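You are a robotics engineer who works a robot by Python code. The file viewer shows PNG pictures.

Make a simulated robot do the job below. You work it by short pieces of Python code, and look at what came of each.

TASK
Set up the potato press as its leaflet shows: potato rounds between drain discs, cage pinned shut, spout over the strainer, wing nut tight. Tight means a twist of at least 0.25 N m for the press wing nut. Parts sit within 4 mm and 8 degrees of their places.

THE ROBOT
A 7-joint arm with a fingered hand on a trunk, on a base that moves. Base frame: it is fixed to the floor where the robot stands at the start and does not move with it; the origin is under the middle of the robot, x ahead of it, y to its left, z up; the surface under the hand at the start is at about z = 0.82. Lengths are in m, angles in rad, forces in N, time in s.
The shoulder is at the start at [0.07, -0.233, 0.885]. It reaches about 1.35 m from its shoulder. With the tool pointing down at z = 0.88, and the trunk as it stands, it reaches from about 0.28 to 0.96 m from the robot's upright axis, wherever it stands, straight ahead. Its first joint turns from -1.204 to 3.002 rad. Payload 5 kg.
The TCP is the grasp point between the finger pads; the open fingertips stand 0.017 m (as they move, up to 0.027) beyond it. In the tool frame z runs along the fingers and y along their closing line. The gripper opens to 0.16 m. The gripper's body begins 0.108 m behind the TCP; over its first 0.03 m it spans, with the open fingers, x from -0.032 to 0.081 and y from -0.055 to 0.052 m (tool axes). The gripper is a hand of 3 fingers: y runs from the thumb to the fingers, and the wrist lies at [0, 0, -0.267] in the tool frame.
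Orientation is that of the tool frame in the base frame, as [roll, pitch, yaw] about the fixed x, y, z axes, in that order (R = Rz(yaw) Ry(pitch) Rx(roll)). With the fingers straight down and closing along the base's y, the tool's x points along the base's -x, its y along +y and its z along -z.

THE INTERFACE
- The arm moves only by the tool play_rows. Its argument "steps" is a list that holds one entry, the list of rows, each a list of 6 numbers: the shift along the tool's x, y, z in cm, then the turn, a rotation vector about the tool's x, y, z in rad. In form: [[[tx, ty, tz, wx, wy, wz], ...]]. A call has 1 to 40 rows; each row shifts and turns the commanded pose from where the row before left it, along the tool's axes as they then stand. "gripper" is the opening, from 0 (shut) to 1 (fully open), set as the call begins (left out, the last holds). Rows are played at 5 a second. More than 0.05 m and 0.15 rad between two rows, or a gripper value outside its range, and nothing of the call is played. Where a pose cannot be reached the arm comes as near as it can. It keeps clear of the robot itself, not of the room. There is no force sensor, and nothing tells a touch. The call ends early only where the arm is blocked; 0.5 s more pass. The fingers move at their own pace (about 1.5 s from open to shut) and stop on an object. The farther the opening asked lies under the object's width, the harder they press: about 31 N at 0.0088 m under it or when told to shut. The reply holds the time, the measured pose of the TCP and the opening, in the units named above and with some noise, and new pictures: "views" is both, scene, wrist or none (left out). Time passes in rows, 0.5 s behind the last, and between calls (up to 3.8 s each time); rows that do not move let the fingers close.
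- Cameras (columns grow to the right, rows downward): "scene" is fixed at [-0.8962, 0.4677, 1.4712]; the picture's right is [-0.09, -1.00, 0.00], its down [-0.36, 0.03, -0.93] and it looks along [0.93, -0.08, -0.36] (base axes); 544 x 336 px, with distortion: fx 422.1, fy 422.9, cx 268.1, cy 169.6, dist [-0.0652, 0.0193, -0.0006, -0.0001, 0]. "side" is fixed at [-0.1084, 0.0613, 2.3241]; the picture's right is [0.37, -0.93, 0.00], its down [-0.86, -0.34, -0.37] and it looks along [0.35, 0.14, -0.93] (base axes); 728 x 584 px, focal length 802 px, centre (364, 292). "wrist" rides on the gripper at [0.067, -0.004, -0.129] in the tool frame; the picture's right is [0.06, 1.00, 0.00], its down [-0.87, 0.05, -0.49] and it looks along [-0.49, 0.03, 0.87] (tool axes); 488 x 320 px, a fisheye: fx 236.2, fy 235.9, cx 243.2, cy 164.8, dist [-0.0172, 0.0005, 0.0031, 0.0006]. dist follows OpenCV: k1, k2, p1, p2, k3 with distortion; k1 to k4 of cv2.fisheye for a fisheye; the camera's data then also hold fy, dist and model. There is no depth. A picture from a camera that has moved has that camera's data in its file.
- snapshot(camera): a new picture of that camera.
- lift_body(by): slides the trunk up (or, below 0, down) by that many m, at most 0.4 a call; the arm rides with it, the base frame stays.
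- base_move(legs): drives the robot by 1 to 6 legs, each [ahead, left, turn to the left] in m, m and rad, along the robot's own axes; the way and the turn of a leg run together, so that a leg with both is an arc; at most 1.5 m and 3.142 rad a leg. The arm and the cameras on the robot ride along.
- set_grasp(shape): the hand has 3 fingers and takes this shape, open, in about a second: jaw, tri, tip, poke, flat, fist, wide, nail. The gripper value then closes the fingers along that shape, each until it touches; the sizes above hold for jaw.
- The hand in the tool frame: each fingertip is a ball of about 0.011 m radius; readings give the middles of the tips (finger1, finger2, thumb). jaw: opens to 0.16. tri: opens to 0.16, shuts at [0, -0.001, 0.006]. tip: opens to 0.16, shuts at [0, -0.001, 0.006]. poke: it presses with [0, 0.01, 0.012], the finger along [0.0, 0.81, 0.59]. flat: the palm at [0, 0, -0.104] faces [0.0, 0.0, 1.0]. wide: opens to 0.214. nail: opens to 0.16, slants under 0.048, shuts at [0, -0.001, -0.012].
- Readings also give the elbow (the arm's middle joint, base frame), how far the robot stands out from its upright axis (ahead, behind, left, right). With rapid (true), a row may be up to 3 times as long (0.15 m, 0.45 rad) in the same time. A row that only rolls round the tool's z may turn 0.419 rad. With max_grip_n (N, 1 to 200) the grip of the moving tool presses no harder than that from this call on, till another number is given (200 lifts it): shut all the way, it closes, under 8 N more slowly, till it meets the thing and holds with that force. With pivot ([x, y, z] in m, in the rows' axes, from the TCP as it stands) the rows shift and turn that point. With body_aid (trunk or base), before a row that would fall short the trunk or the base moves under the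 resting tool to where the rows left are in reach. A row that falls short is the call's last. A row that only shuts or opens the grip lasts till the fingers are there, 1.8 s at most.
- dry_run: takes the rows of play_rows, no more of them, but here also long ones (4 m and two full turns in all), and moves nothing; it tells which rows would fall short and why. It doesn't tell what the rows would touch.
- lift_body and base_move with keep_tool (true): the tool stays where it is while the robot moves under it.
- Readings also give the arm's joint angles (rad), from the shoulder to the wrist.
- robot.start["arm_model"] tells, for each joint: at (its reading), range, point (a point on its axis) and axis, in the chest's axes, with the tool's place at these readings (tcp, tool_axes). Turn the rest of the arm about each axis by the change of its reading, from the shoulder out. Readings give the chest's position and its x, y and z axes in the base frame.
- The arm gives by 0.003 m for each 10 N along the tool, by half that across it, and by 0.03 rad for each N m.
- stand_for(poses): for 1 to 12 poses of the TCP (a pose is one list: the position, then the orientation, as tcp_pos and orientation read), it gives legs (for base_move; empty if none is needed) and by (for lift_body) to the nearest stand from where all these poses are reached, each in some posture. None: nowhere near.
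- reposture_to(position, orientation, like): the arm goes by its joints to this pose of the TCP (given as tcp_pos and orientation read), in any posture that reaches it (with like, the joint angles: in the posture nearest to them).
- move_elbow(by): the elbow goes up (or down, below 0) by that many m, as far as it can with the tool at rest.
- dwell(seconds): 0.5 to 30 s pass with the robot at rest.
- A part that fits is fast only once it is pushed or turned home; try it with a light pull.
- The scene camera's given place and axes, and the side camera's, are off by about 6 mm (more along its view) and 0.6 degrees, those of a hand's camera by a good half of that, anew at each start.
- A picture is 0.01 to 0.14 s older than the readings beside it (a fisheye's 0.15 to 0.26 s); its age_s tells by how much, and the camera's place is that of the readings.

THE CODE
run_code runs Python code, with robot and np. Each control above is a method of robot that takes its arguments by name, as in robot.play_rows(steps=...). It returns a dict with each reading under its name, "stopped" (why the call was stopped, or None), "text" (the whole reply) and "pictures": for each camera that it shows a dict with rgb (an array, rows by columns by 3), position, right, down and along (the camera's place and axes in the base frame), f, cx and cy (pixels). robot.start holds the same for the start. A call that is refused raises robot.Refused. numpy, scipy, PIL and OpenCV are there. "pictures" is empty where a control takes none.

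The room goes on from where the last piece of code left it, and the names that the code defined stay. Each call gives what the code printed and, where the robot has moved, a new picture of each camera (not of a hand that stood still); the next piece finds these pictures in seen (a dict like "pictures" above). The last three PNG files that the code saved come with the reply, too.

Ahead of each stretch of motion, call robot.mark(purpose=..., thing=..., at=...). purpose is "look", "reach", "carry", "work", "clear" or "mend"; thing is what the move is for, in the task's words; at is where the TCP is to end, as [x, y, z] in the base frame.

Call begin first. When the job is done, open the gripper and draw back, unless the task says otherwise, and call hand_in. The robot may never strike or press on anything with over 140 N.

Request:
begin()

```text
The code runs in /workdir/runs/start0.
clock: 0.0
tcp_pos: [0.4179, 0.2358, 1.11]
orientation: [-3.141, -0.001, 3.141]
width: 0.1597
shape: jaw
fingertips: [[0.0151, 0.0897, 0.0066], [-0.0155, 0.0905, 0.007], [0.0007, -0.0918, 0.005]]
joint angles: [2.735, -0.007, -1.63, 1.587, -1.461, 1.161, 1.627]
elbow: [0.2945, -0.1948, 1.403]
trunk travel left (down, up): [-0.275, 0.665]
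robot x, y, heading: [-0.0011, -0.0036, -0.002]
stands out: [0.47, 0.28, 0.338, 0.303]
chest position: [0.0016, -0.0012, 0.8836]
chest axes: [[1.0, 0.0, -0.0026], [0.0, 1.0, 0.0009], [0.0026, -0.0009, 1.0]]
at 0 s; pictures: scene, wrist, side
```

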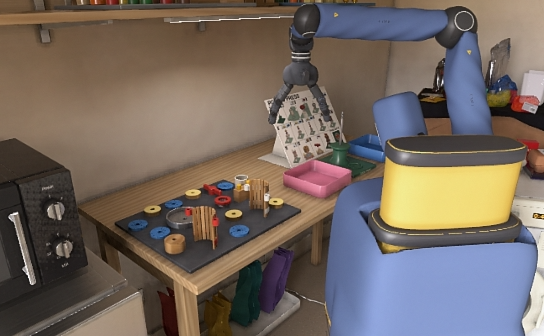

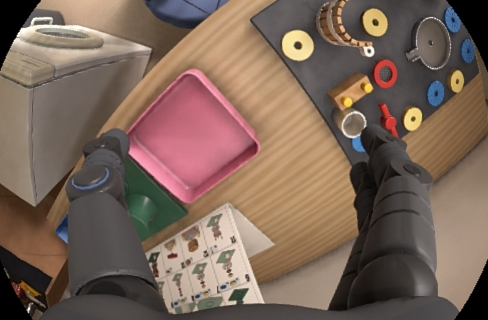

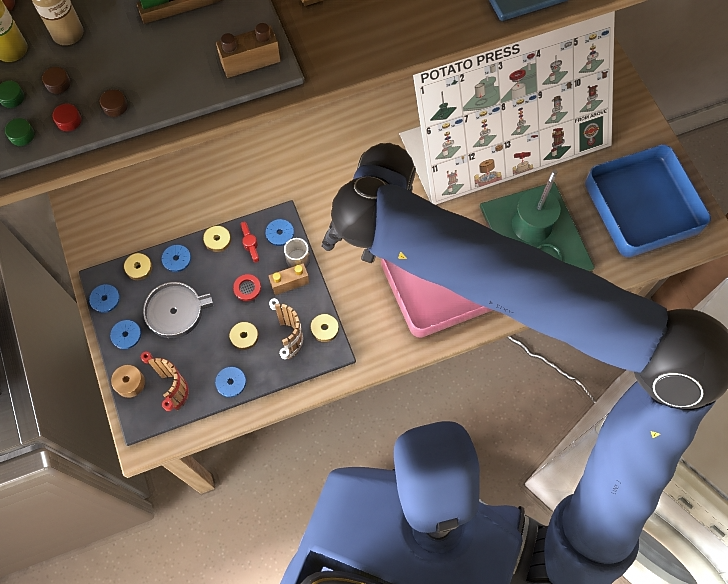

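```python
from PIL import Image
import cv2, json
print(robot.start.keys())
for k,v in robot.start['pictures'].items():
    print(k, {a:(b if a!='rgb' else b.shape) for a,b in v.items()})
print(robot.start['arm_model'])
def crop(p,box,s,name):
    im=Image.fromarray(p['rgb'] if isinstance(p,dict) else p).crop(box)
    im=im.resize((int(im.width*s),int(im.height*s)),Image.LANCZOS); im.save(name)
P=robot.start['pictures']
crop(P['side'],(400,0,640,220),6,'leaf.png')
crop(P['side'],(70,190,370,450),5,'mat.png')
crop(P['scene'],(100,70,400,290),5,'scene.png')
```

```text
dict_keys(['stopped', 'text', 'clock', 'tcp_pos', 'orientation', 'width', 'shape', 'fingertips', 'joint angles', 'elbow', 'trunk travel left (down, up)', 'robot x, y, heading', 'stands out', 'chest position', 'chest axes', 'pictures', 'arm_model'])
scene {'position': array([-0.8962,  0.4677,  1.4712]), 'right': array([-0.0893, -0.996 ,  0.    ]), 'down': array([-0.3582,  0.0321, -0.9331]), 'along': array([ 0.9294, -0.0834, -0.3596]), 'f': 422.1, 'cx': 268.1, 'cy': 169.6, 'fy': 422.9, 'dist': array([-0.0652,  0.0193, -0.0006, -0.0001,  0.    ]), 'model': 'radial', 'age_s': 0.125, 'rgb': (336, 544, 3)}
wrist {'position': array([0.3515, 0.2315, 1.2393]), 'right': array([-0.0624,  0.9981,  0.0022]), 'down': array([0.8705, 0.0534, 0.4893]), 'along': array([ 0.4882,  0.0324, -0.8721]), 'f': 236.2, 'cx': 243.2, 'cy': 164.8, 'fy': 235.9, 'dist': array([-0.0172,  0.0005,  0.0031,  0.0006]), 'model': 'fisheye', 'age_s': 0.193, 'rgb': (320, 488, 3)}
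side {'position': array([-0.1084,  0.0613,  2.3241]), 'right': array([ 0.366 , -0.9306,  0.    ]), 'down': array([-0.864 , -0.3398, -0.3715]), 'along': array([ 0.3457,  0.136 , -0.9284]), 'f': 802.3, 'cx': 364.0, 'cy': 292.0, 'age_s': 0.137, 'rgb': (584, 728, 3)}
{'at': [2.73423, -0.00628, -1.63031, 1.58685, -1.46032, 1.16064, 1.62647], 'range': [[-1.15192, 2.96706], [-0.40143, 2.56563], [-2.56563, 2.56563], [0.03491, 2.51327], [-1.46608, 1.46608], [-2.00713, 2.00713], [-3.00197, 3.00197]], 'point': [[0.0677, -0.1445, 0.0008], [0.0677, -0.2324, 0.0009], [0.1341, -0.2312, 0.1558], [0.2908, -0.1908, 0.516], [0.3251, 0.2334, 0.5316], [0.4116, 0.2381, 0.4944], [0.4118, 0.2381, 0.4394]], 'axis': [[0.0, -1.0, 0.0009], [0.9192, -0.0003, -0.3937], [0.3937, 0.0071, 0.9192], [-0.9177, 0.0598, 0.3926], [0.3945, 0.0231, 0.9186], [-0.0556, 0.9985, -0.0013], [0.0039, -0.001, -1.0]], 'slides': [False, False, False, False, False, False, False], 'tcp': [0.4126, 0.2379, 0.2276], 'tool_axes': [[-1.0, 0.0, -0.0039], [0.0, 1.0, -0.001], [0.0039, -0.001, -1.0]]}
at 0 s; pictures: leaf.png, mat.png, scene.png
```

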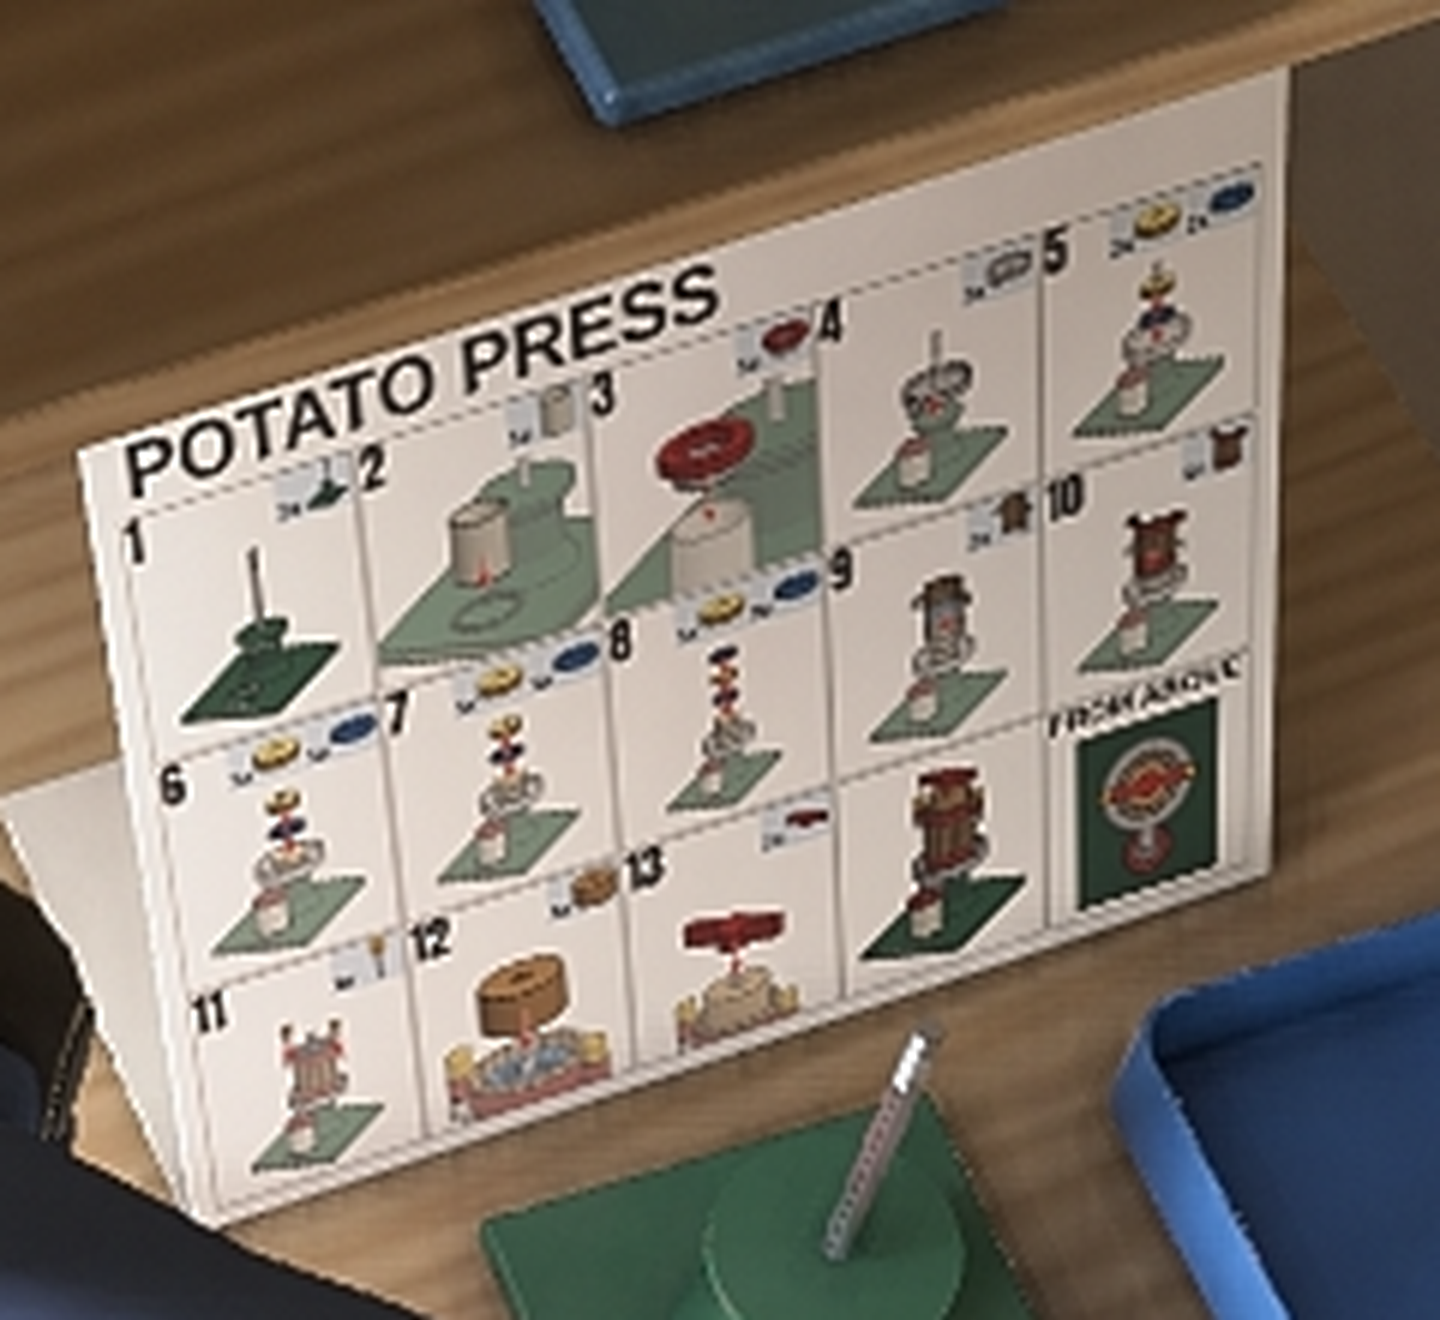

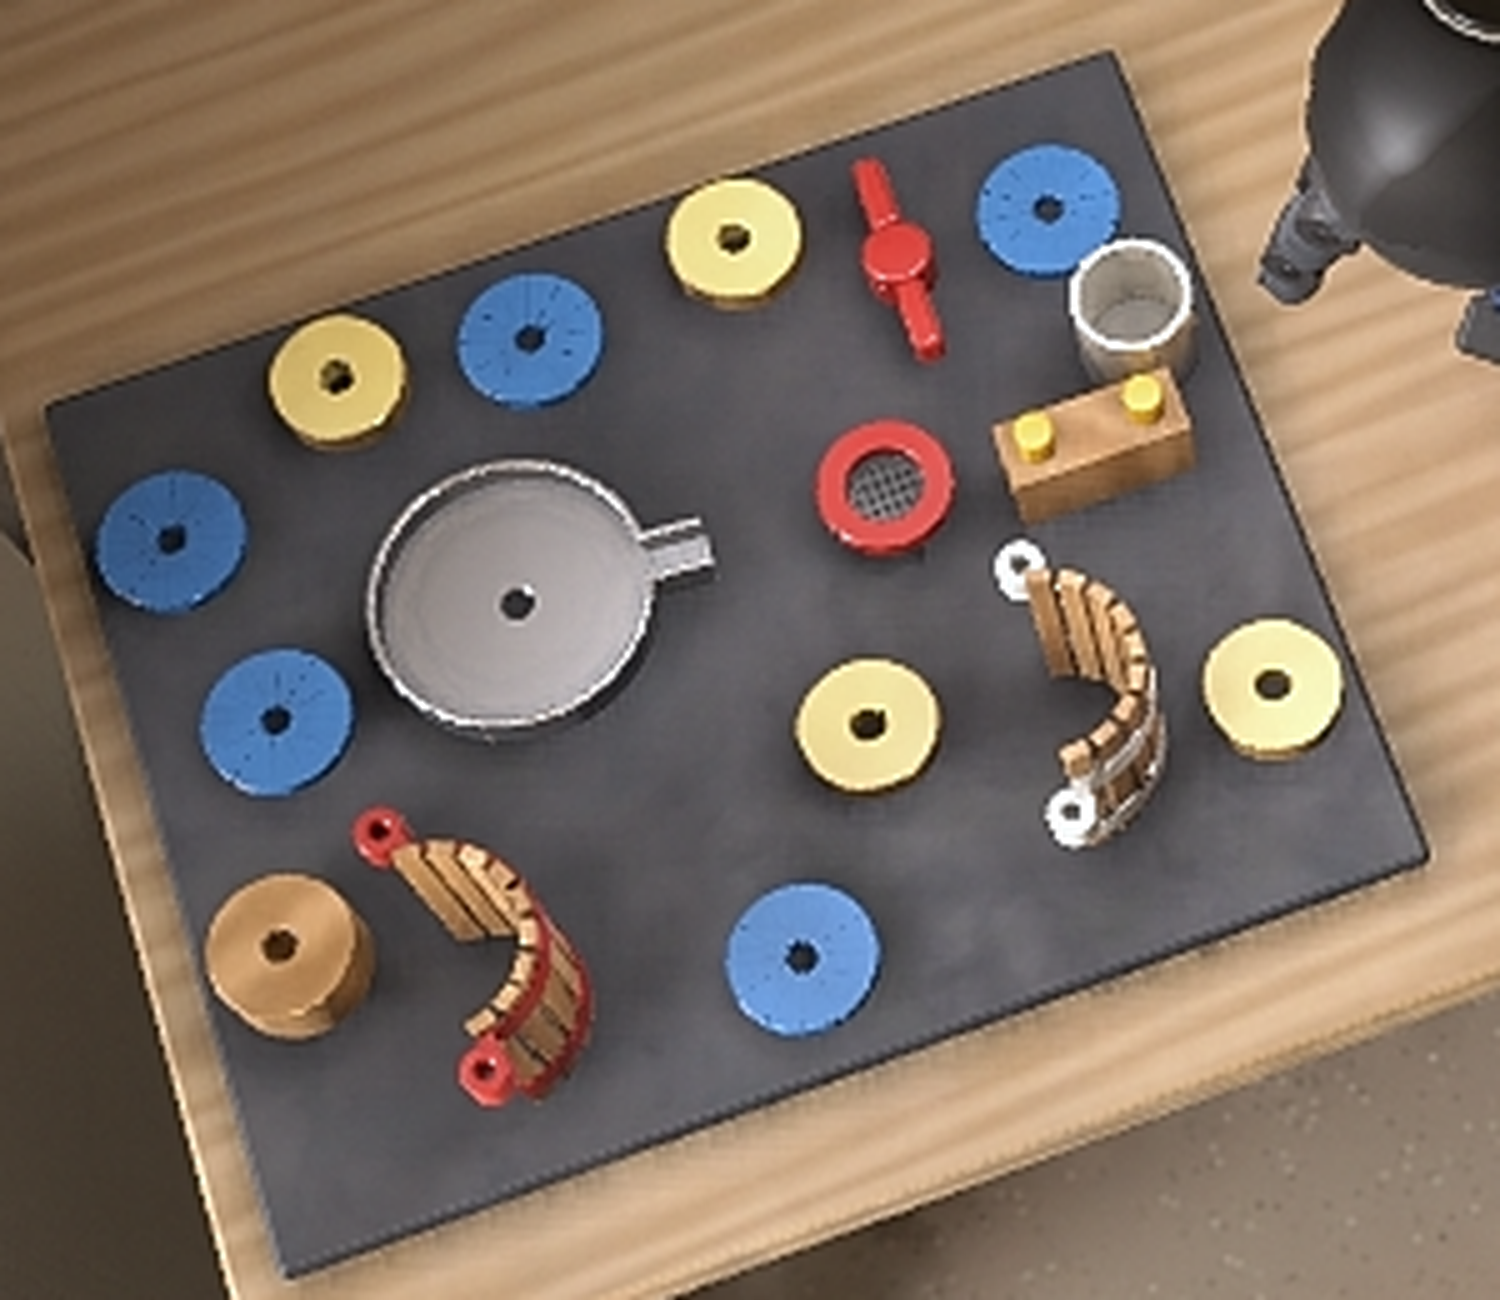

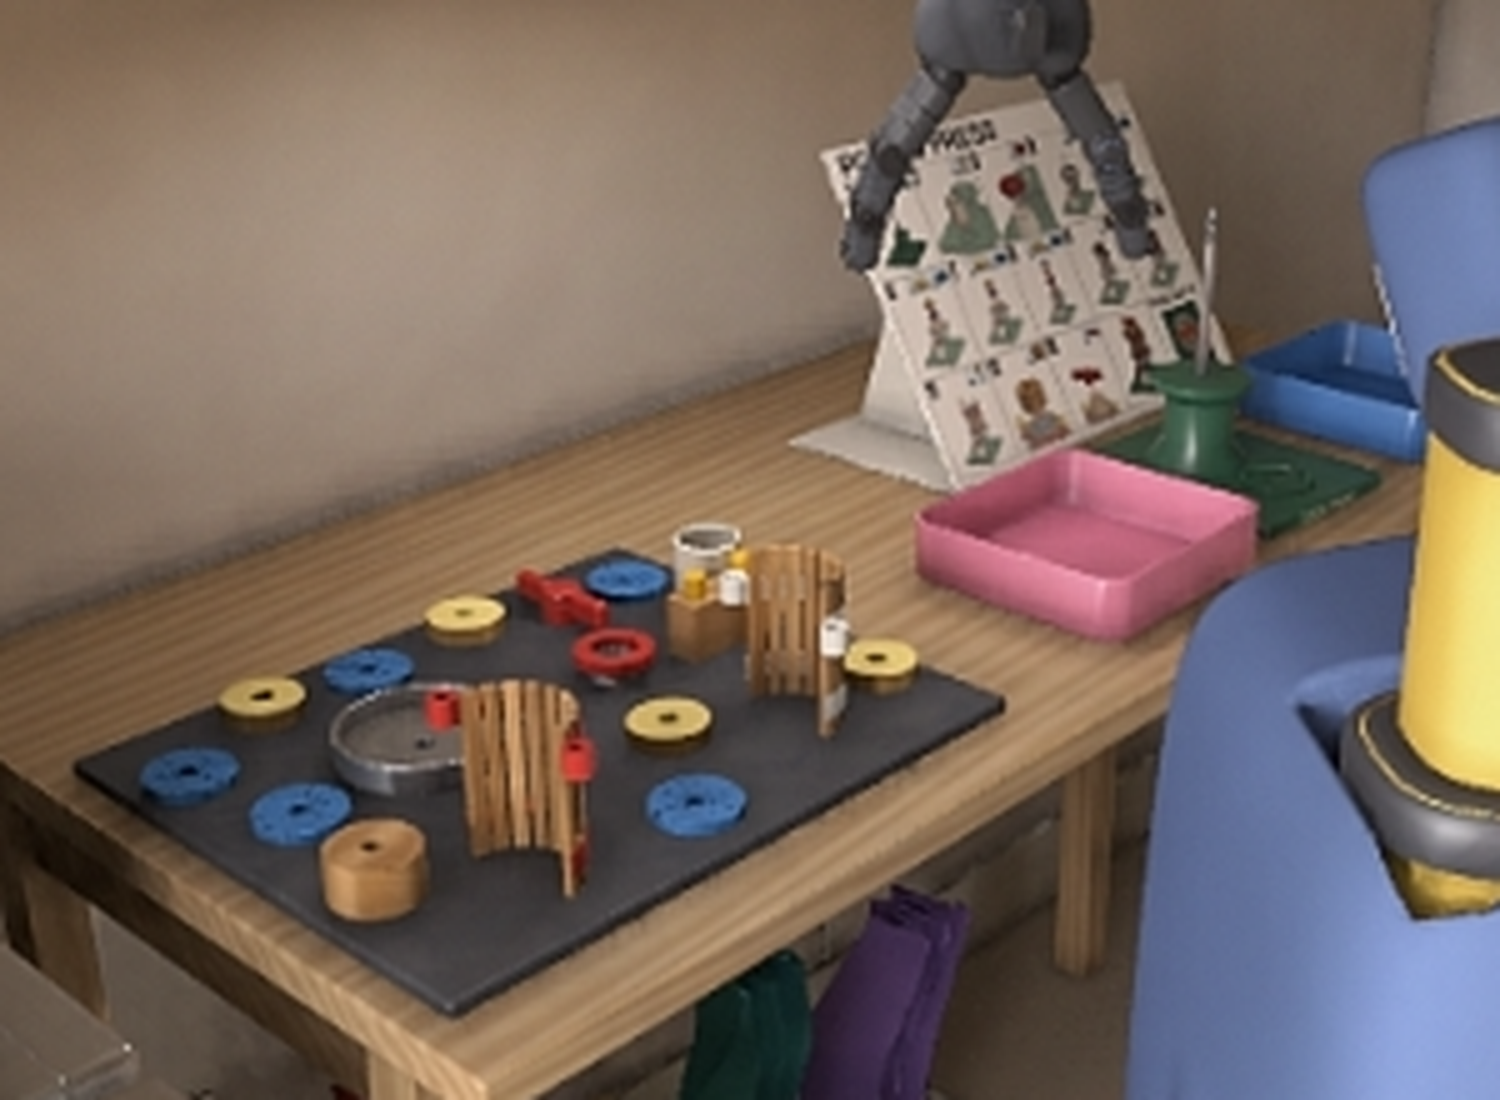

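```python
def snap(cam,n=1):
    acc=None
    for i in range(n):
        r=robot.snapshot(camera=cam); p=r['pictures'][cam]
        acc=p['rgb'].astype(float) if acc is None else acc+p['rgb']
    p=dict(p); p['rgb']=np.clip(acc/n+.5,0,255).astype(np.uint8); p['f32']=acc/n
    return p
S0=snap('side',8); C0=snap('scene',8); W0=snap('wrist',6)
print(robot.snapshot(camera='side')['text'])
# rectify leaflet
src=np.float32([[400+80/6,448/6],[400+1290/6,66/6],[400+1268/6,870/6],[400+200/6,1225/6]])
dst=np.float32([[0,0],[1800,0],[1800,1300],[0,1300]])
H=cv2.getPerspectiveTransform(src-0.5,dst)
w=cv2.warpPerspective(S0['rgb'],H,(1800,1300),flags=cv2.INTER_LANCZOS4)
Image.fromarray(w).save('leaf.png')
crop(W0,(0,0,488,320),3.5,'w.png')
crop(S0,(460,150,620,300),8,'base.png')
```

```text
taken
at 0 s; pictures: leaf.png, w.png, base.png
```

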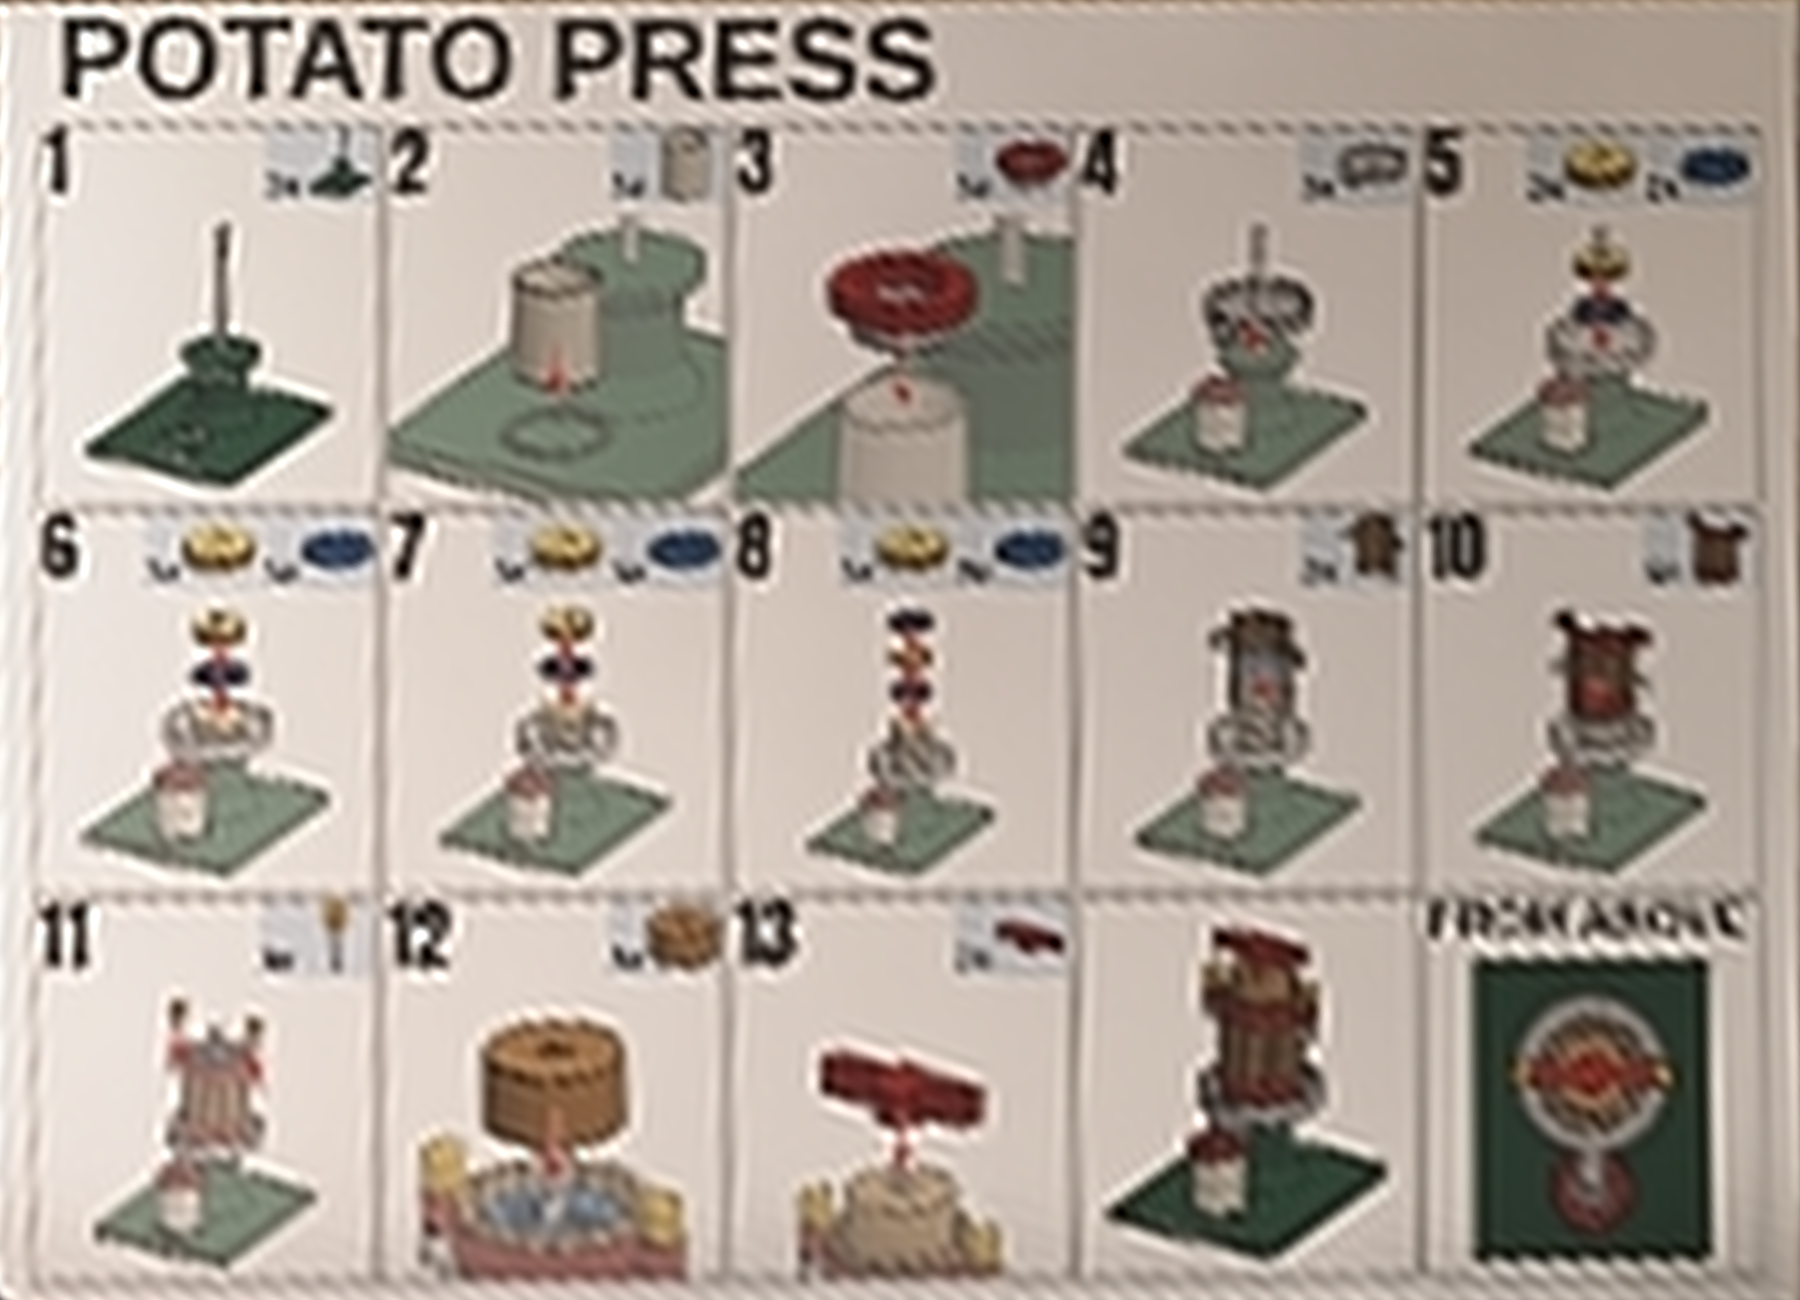

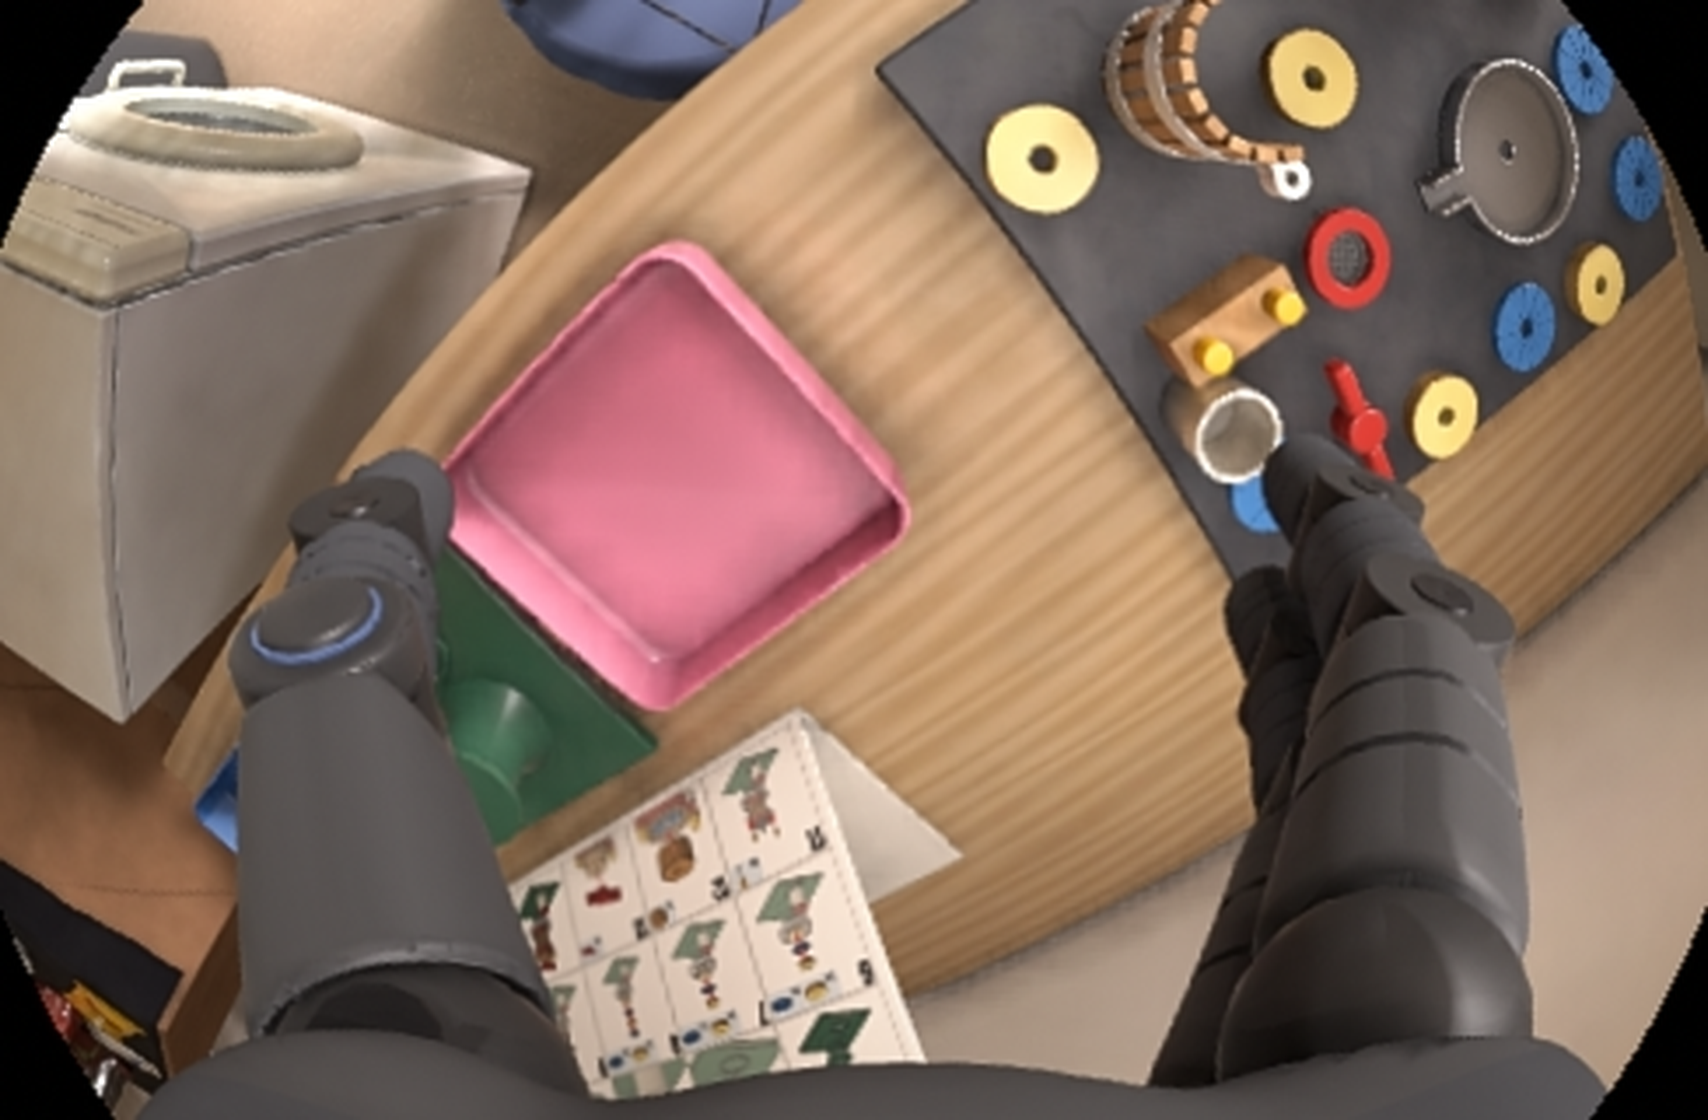

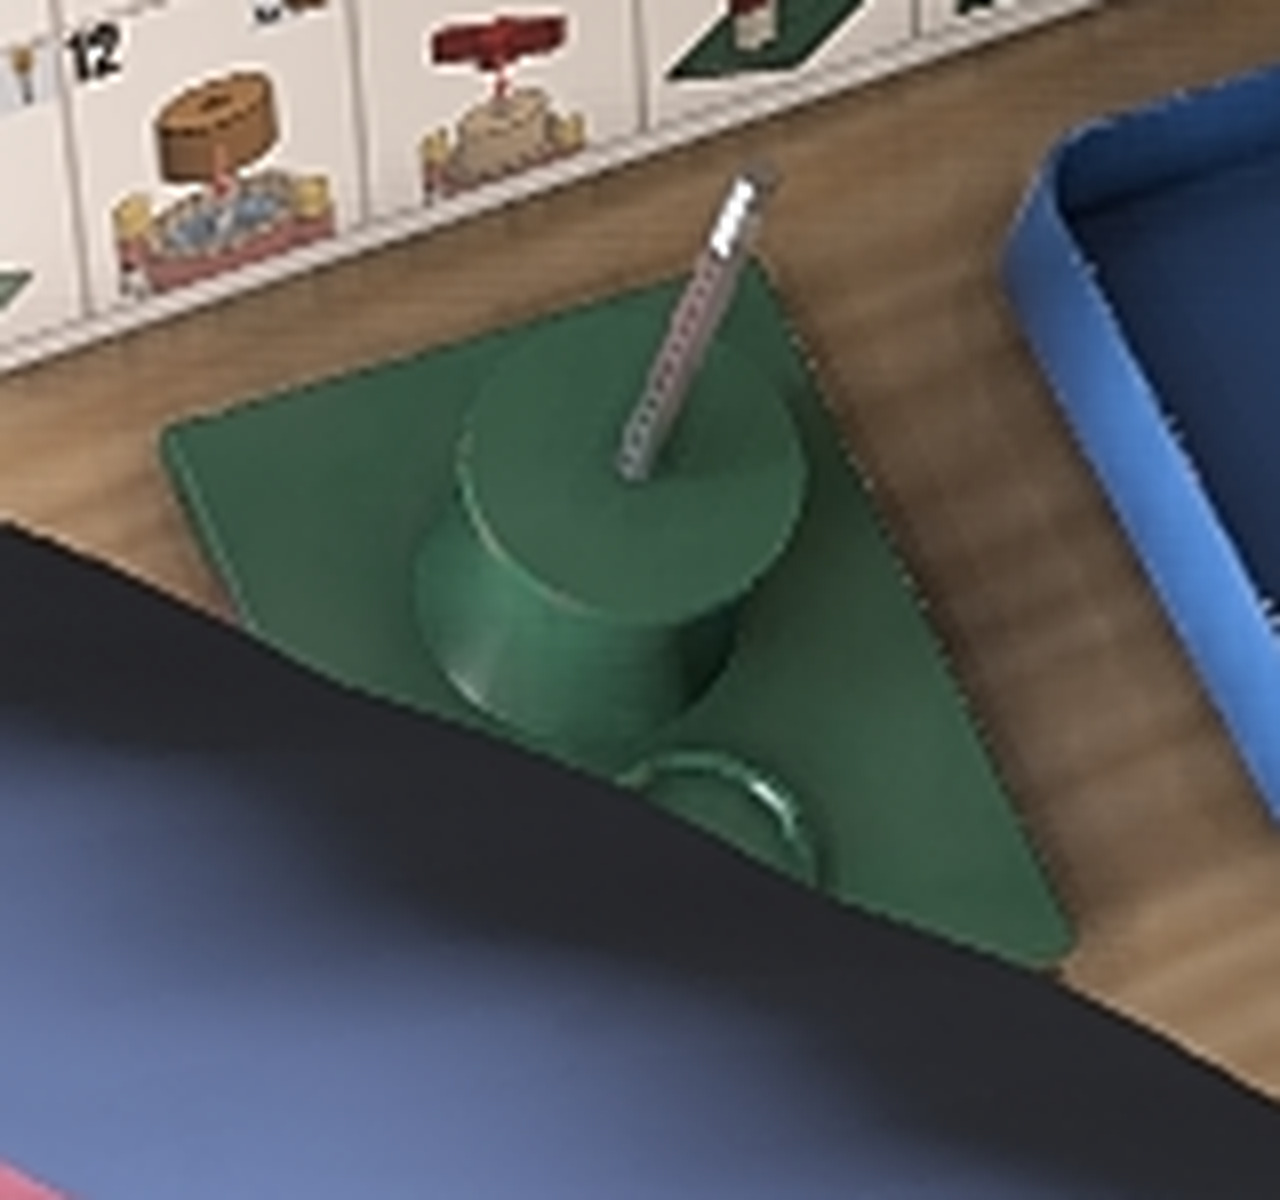

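```python
from scipy.spatial.transform import Rotation as Rot
from scipy.optimize import least_squares
np.set_printoptions(precision=4,suppress=True,linewidth=150)
def camR(p):
    M=np.array([p['right'],p['down'],p['along']]).T
    U,_,Vt=np.linalg.svd(M); return U@Vt
def proj(p,X):
    X=np.atleast_2d(np.asarray(X,float)); c=(X-p['position'])@camR(p)
    fx=p['f']; fy=p.get('fy',fx); m=p.get('model')
    if m=='fisheye':
        r=np.hypot(c[:,0],c[:,1]); th=np.arctan2(r,c[:,2]); k=p['dist']
        td=th*(1+k[0]*th**2+k[1]*th**4+k[2]*th**6+k[3]*th**8); s=td/np.maximum(r,1e-12)
        x=c[:,0]*s; y=c[:,1]*s
    else:
        x=c[:,0]/c[:,2]; y=c[:,1]/c[:,2]
        if m=='radial':
            k1,k2,p1,p2,k3=p['dist']; r2=x*x+y*y; a=1+k1*r2+k2*r2**2+k3*r2**3
            x,y=x*a+2*p1*x*y+p2*(r2+2*x*x), y*a+p1*(r2+2*y*y)+2*p2*x*y
    return np.c_[fx*x+p['cx'],fy*y+p['cy']]
def ray(p,uv):
    uv=np.atleast_2d(np.asarray(uv,float)); fx=p['f']; fy=p.get('fy',fx); m=p.get('model')
    x=(uv[:,0]-p['cx'])/fx; y=(uv[:,1]-p['cy'])/fy
    if m=='fisheye':
        td=np.hypot(x,y); k=p['dist']; th=td.copy()
        for i in range(20): th=td/(1+k[0]*th**2+k[1]*th**4+k[2]*th**6+k[3]*th**8)
        s=np.sin(th)/np.maximum(td,1e-12); d=np.c_[x*s,y*s,np.cos(th)]
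    else:
        if m=='radial':
            k1,k2,p1,p2,k3=p['dist']; x0,y0=x.copy(),y.copy()
            for i in range(20):
                r2=x*x+y*y; a=1+k1*r2+k2*r2**2+k3*r2**3
                x,y=(x0-2*p1*x*y-p2*(r2+2*x*x))/a,(y0-p1*(r2+2*y*y)-2*p2*x*y)/a
        d=np.c_[x,y,np.ones_like(x)]; d/=np.linalg.norm(d,axis=1)[:,None]
    return d@camR(p).T
def onz(p,uv,z):
    d=ray(p,uv); t=(z-p['position'][2])/d[:,2]; X=p['position']+d*t[:,None]
    return X[0] if np.ndim(uv)==1 else X
def tri(obs):
    A=np.zeros((3,3)); b=np.zeros(3)
    for p,uv in obs:
        d=ray(p,uv)[0]; M=np.eye(3)-np.outer(d,d); A+=M; b+=M@p['position']
    X=np.linalg.solve(A,b)
    return X,[np.round(proj(p,X)[0]-uv,1) for p,uv in obs]
sm=lambda u,v:np.array([70+u/5-.5,190+v/5-.5])
sc=lambda u,v:np.array([100+u/5-.5,70+v/5-.5])
wr=lambda u,v:np.array([u/3.5-.5,v/3.5-.5])
pts={'y1':(sm(1273,684),sc(878,657),wr(1042,159)),
'y2':(sm(868,723),sc(668,718),wr(1315,78)),
'y3':(sm(734,238),sc(465,612),wr(1446,416)),
'y4':(sm(337,378),sc(262,695),wr(1601,285)),
'b1':(sm(1048,208),sc(627,579),None),
'b2':(sm(530,339),sc(368,668),wr(1526,327)),
'b3':(sm(171,539),sc(189,772),wr(1638,178)),
'b4':(sm(276,719),sc(301,811),wr(1586,70)),
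'b5':(sm(801,957),sc(696,801),None),
'block':(sm(280,945),sc(372,846),None),
'pan':(sm(517,603),sc(424,743),wr(1507,150)),
'str':(sm(886,485),sc(614,648),wr(1350,258)),
'cup':(sm(1131,294),sc(708,539),wr(1238,435)),
'pin1':(sm(1034,431),sc(694,574),wr(1288,309)),
'pin2':(sm(1142,393),sc(740,553),wr(1215,357)),
'nut':(sm(897,254),sc(563,586),wr(1364,424)),
'wl1':(sm(1019,564),sc(734,576),wr(1291,179)),
'wl2':(sm(1071,812),sc(834,624),None),
'rl1':(sm(379,830),sc(442,696),None),
'rl2':(sm(485,1071),sc(577,745),None),
'matc1':(sm(1428,856),sc(1003,702),wr(878,68)),
'matc2':(sm(287,1275),sc(452,1008),None),
'matc3':(sm(47,408),sc(76,767),None),
'matc4':(sm(1111,51),sc(620,547),None),
'rodtop':(np.array([460+757/8-.5,150+178/8-.5]),sc(1213,209),None),
'rodbot':(np.array([460+634/8-.5,150+468/8-.5]),sc(1198,375),None),
}
for k,(a,b,c) in pts.items():
    o=[(S0,a),(C0,b)]
    X,e=tri(o); s=f"{k} {X} {e}"
    if c is not None:
        X,e=tri(o+[(W0,c)]); s+=f"  | {X} {e}"
    print(s)
```

```text
y1 [0.338  0.326  0.8814] [array([-3.6, -2.6]), array([2.5, 0.7])]  | [0.342  0.3218 0.877 ] [array([-0.7, -3. ]), array([3.6, 1.3]), array([ 5.8, -0.1])]
y2 [0.2672 0.4635 0.879 ] [array([-3.6, -2.3]), array([2.5, 0.8])]  | [0.2728 0.4595 0.8696] [array([ 0.2, -2.6]), array([3.9, 2.6]), array([6.7, 1.1])]
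y3 [0.4326 0.5989 0.8812] [array([-3.9, -2.3]), array([2.5, 0.8])]  | [0.4374 0.5956 0.8689] [array([-0.3, -1.1]), array([3.8, 3.5]), array([6.3, 3.7])]
y4 [0.3204 0.7184 0.8787] [array([-3.8, -1.9]), array([2.5, 0.9])]  | [0.3263 0.7173 0.8645] [array([ 0. , -1.4]), array([3.5, 4.1]), array([5.6, 3. ])]
b1 [0.4932 0.4892 0.8758] [array([-3.7, -2.4]), array([2.4, 0.8])]
b2 [0.3653 0.6575 0.8736] [array([-3.8, -2.1]), array([2.5, 0.9])]  | [0.371  0.6553 0.86  ] [array([ 0. , -1.3]), array([3.7, 3.8]), array([6. , 3.2])]
b3 [0.2379 0.7497 0.8702] [array([-3.4, -1.7]), array([2.3, 0.8])]  | [0.2431 0.7489 0.8559] [array([ 0.4, -1.2]), array([3.5, 4.2]), array([5.5, 2.7])]
b4 [0.1873 0.6767 0.8692] [array([-3.2, -1.7]), array([2.3, 0.8])]  | [0.1926 0.6754 0.8564] [array([ 0.5, -1.7]), array([3.4, 3.7]), array([5.5, 1.9])]
b5 [0.1759 0.4495 0.8716] [array([-3.3, -2.2]), array([2.4, 0.7])]
block [0.105  0.6247 0.8918] [array([-3.4, -1.8]), array([2.5, 0.8])]
pan [0.2638 0.6127 0.8701] [array([-3.5, -2. ]), array([2.4, 0.8])]  | [0.2693 0.6101 0.8577] [array([ 0.4, -1.7]), array([3.7, 3.5]), array([6.2, 2.3])]
str [0.3567 0.4966 0.8857] [array([-3.8, -2.4]), array([2.6, 0.8])]  | [0.3612 0.4924 0.8762] [array([-0.2, -1.9]), array([4. , 2.8]), array([6.9, 2.5])]
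cup [0.4526 0.4315 0.9209] [array([-3.9, -2.6]), array([2.5, 0.8])]  | [0.4542 0.4264 0.9141] [array([-0.8, -0.9]), array([4. , 2.4]), array([7.5, 3.9])]
pin1 [0.3854 0.4426 0.9237] [array([-4. , -2.7]), array([2.6, 0.8])]  | [0.3898 0.4378 0.9151] [array([-0.3, -2. ]), array([4.1, 2.6]), array([7.9, 2.6])]
pin2 [0.4144 0.4106 0.9254] [array([-4.1, -2.8]), array([2.7, 0.8])]  | [0.4174 0.4049 0.9182] [array([-0.5, -1.6]), array([4.4, 2.4]), array([8.6, 3.2])]
nut [0.4459 0.532  0.8922] [array([-3.9, -2.4]), array([2.5, 0.8])]  | [0.4495 0.527  0.8808] [array([-0.1, -0.6]), array([4.1, 3.4]), array([7.7, 4.5])]
wl1 [0.3264 0.4191 0.9468] [array([-3.7, -2.5]), array([2.5, 0.8])]  | [0.332  0.4146 0.938 ] [array([ 0.3, -2.6]), array([3.9, 2.6]), array([8.5, 1.6])]
wl2 [0.2457 0.3627 0.9481] [array([-3.7, -2.7]), array([2.6, 0.8])]
rl1 [0.1456 0.5859 0.9593] [array([-3.6, -2. ]), array([2.5, 0.9])]
rl2 [0.0811 0.5111 0.96  ] [array([-3.6, -2.2]), array([2.7, 0.9])]
matc1 [0.3016 0.2485 0.8634] [array([-3.8, -3. ]), array([2.8, 0.7])]  | [0.306  0.2457 0.8599] [array([-1.6, -4. ]), array([3.4, 1. ]), array([ 3.5, -1.2])]
matc2 [0.     0.5764 0.8585] [array([-3.1, -1.8]), array([2.5, 0.8])]
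matc3 [0.2719 0.8267 0.8588] [array([-3. , -1.4]), array([2. , 0.7])]
matc4 [0.5709 0.4955 0.8689] [array([-3.5, -2.3]), array([2.2, 0.7])]
rodtop [0.6911 0.0236 1.0888] [array([-4.7, -3.7]), array([2.6, 0.5])]
rodbot [0.6923 0.025  0.9518] [array([-5.1, -4.1]), array([3.1, 0.6])]
at 0 s; pictures: none, as the robot has not moved
```

```python
from PIL import ImageDraw
def Rof(r): return Rot.from_euler('xyz',r['orientation']).as_matrix()
def tipsW(r): return np.array(r['tcp_pos'])+np.array(r['fingertips'])@Rof(r).T
def show(p,box,s,name,pts=(),lines=(),grid=0):
    im=Image.fromarray(p['rgb']).crop(box); im=im.resize((int(im.width*s),int(im.height*s)),Image.BICUBIC)
    d=ImageDraw.Draw(im)
    T=lambda uv:((uv[0]+.5-box[0])*s,(uv[1]+.5-box[1])*s)
    if grid:
        for u in range((box[0]//grid+1)*grid,box[2],grid):
            x=T((u,0))[0]; d.line([x,0,x,10],fill=(255,255,0)); d.text((x+2,10),str(u),fill=(255,255,0))
        for v in range((box[1]//grid+1)*grid,box[3],grid):
            y=T((0,v))[1]; d.line([0,y,10,y],fill=(255,255,0)); d.text((12,y-5),str(v),fill=(255,255,0))
    for uv in pts:
        x,y=T(uv); d.line([x-5,y,x+5,y],fill=(0,255,0)); d.line([x,y-5,x,y+5],fill=(0,255,0))
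    for L in lines:
        d.line([T(q) for q in L],fill=(0,255,255),width=1)
    if name: im.save(name)
    return im
def ball(p,X,r):
    d=X-p['position']; n=np.linalg.norm(d); d/=n; a=np.cross(d,[0.3,0.2,1]); a/=np.linalg.norm(a); b=np.cross(d,a)
    t=np.linspace(0,2*np.pi,40); return proj(p,X+r*(np.outer(np.cos(t),a)+np.outer(np.sin(t),b)))
def circ(c,r,n=60):
    t=np.linspace(0,2*np.pi,n); return np.asarray(c)+r*np.c_[np.cos(t),np.sin(t),0*t]
T0=tipsW(robot.start); print(T0)
show(S0,(300,130,440,280),8,'a.png',proj(S0,T0),[ball(S0,X,.011) for X in T0],10)
show(C0,(250,0,360,140),9,'b.png',proj(C0,T0),[ball(C0,X,.011) for X in T0],10)
show(W0,(60,100,440,230),4,'c.png',proj(W0,T0),[ball(W0,X,.011) for X in T0],20)
```

```text
[[0.4028 0.3255 1.1034]
 [0.4334 0.3263 1.1029]
 [0.4171 0.144  1.1051]]
at 0 s; pictures: a.png, b.png, c.png
```

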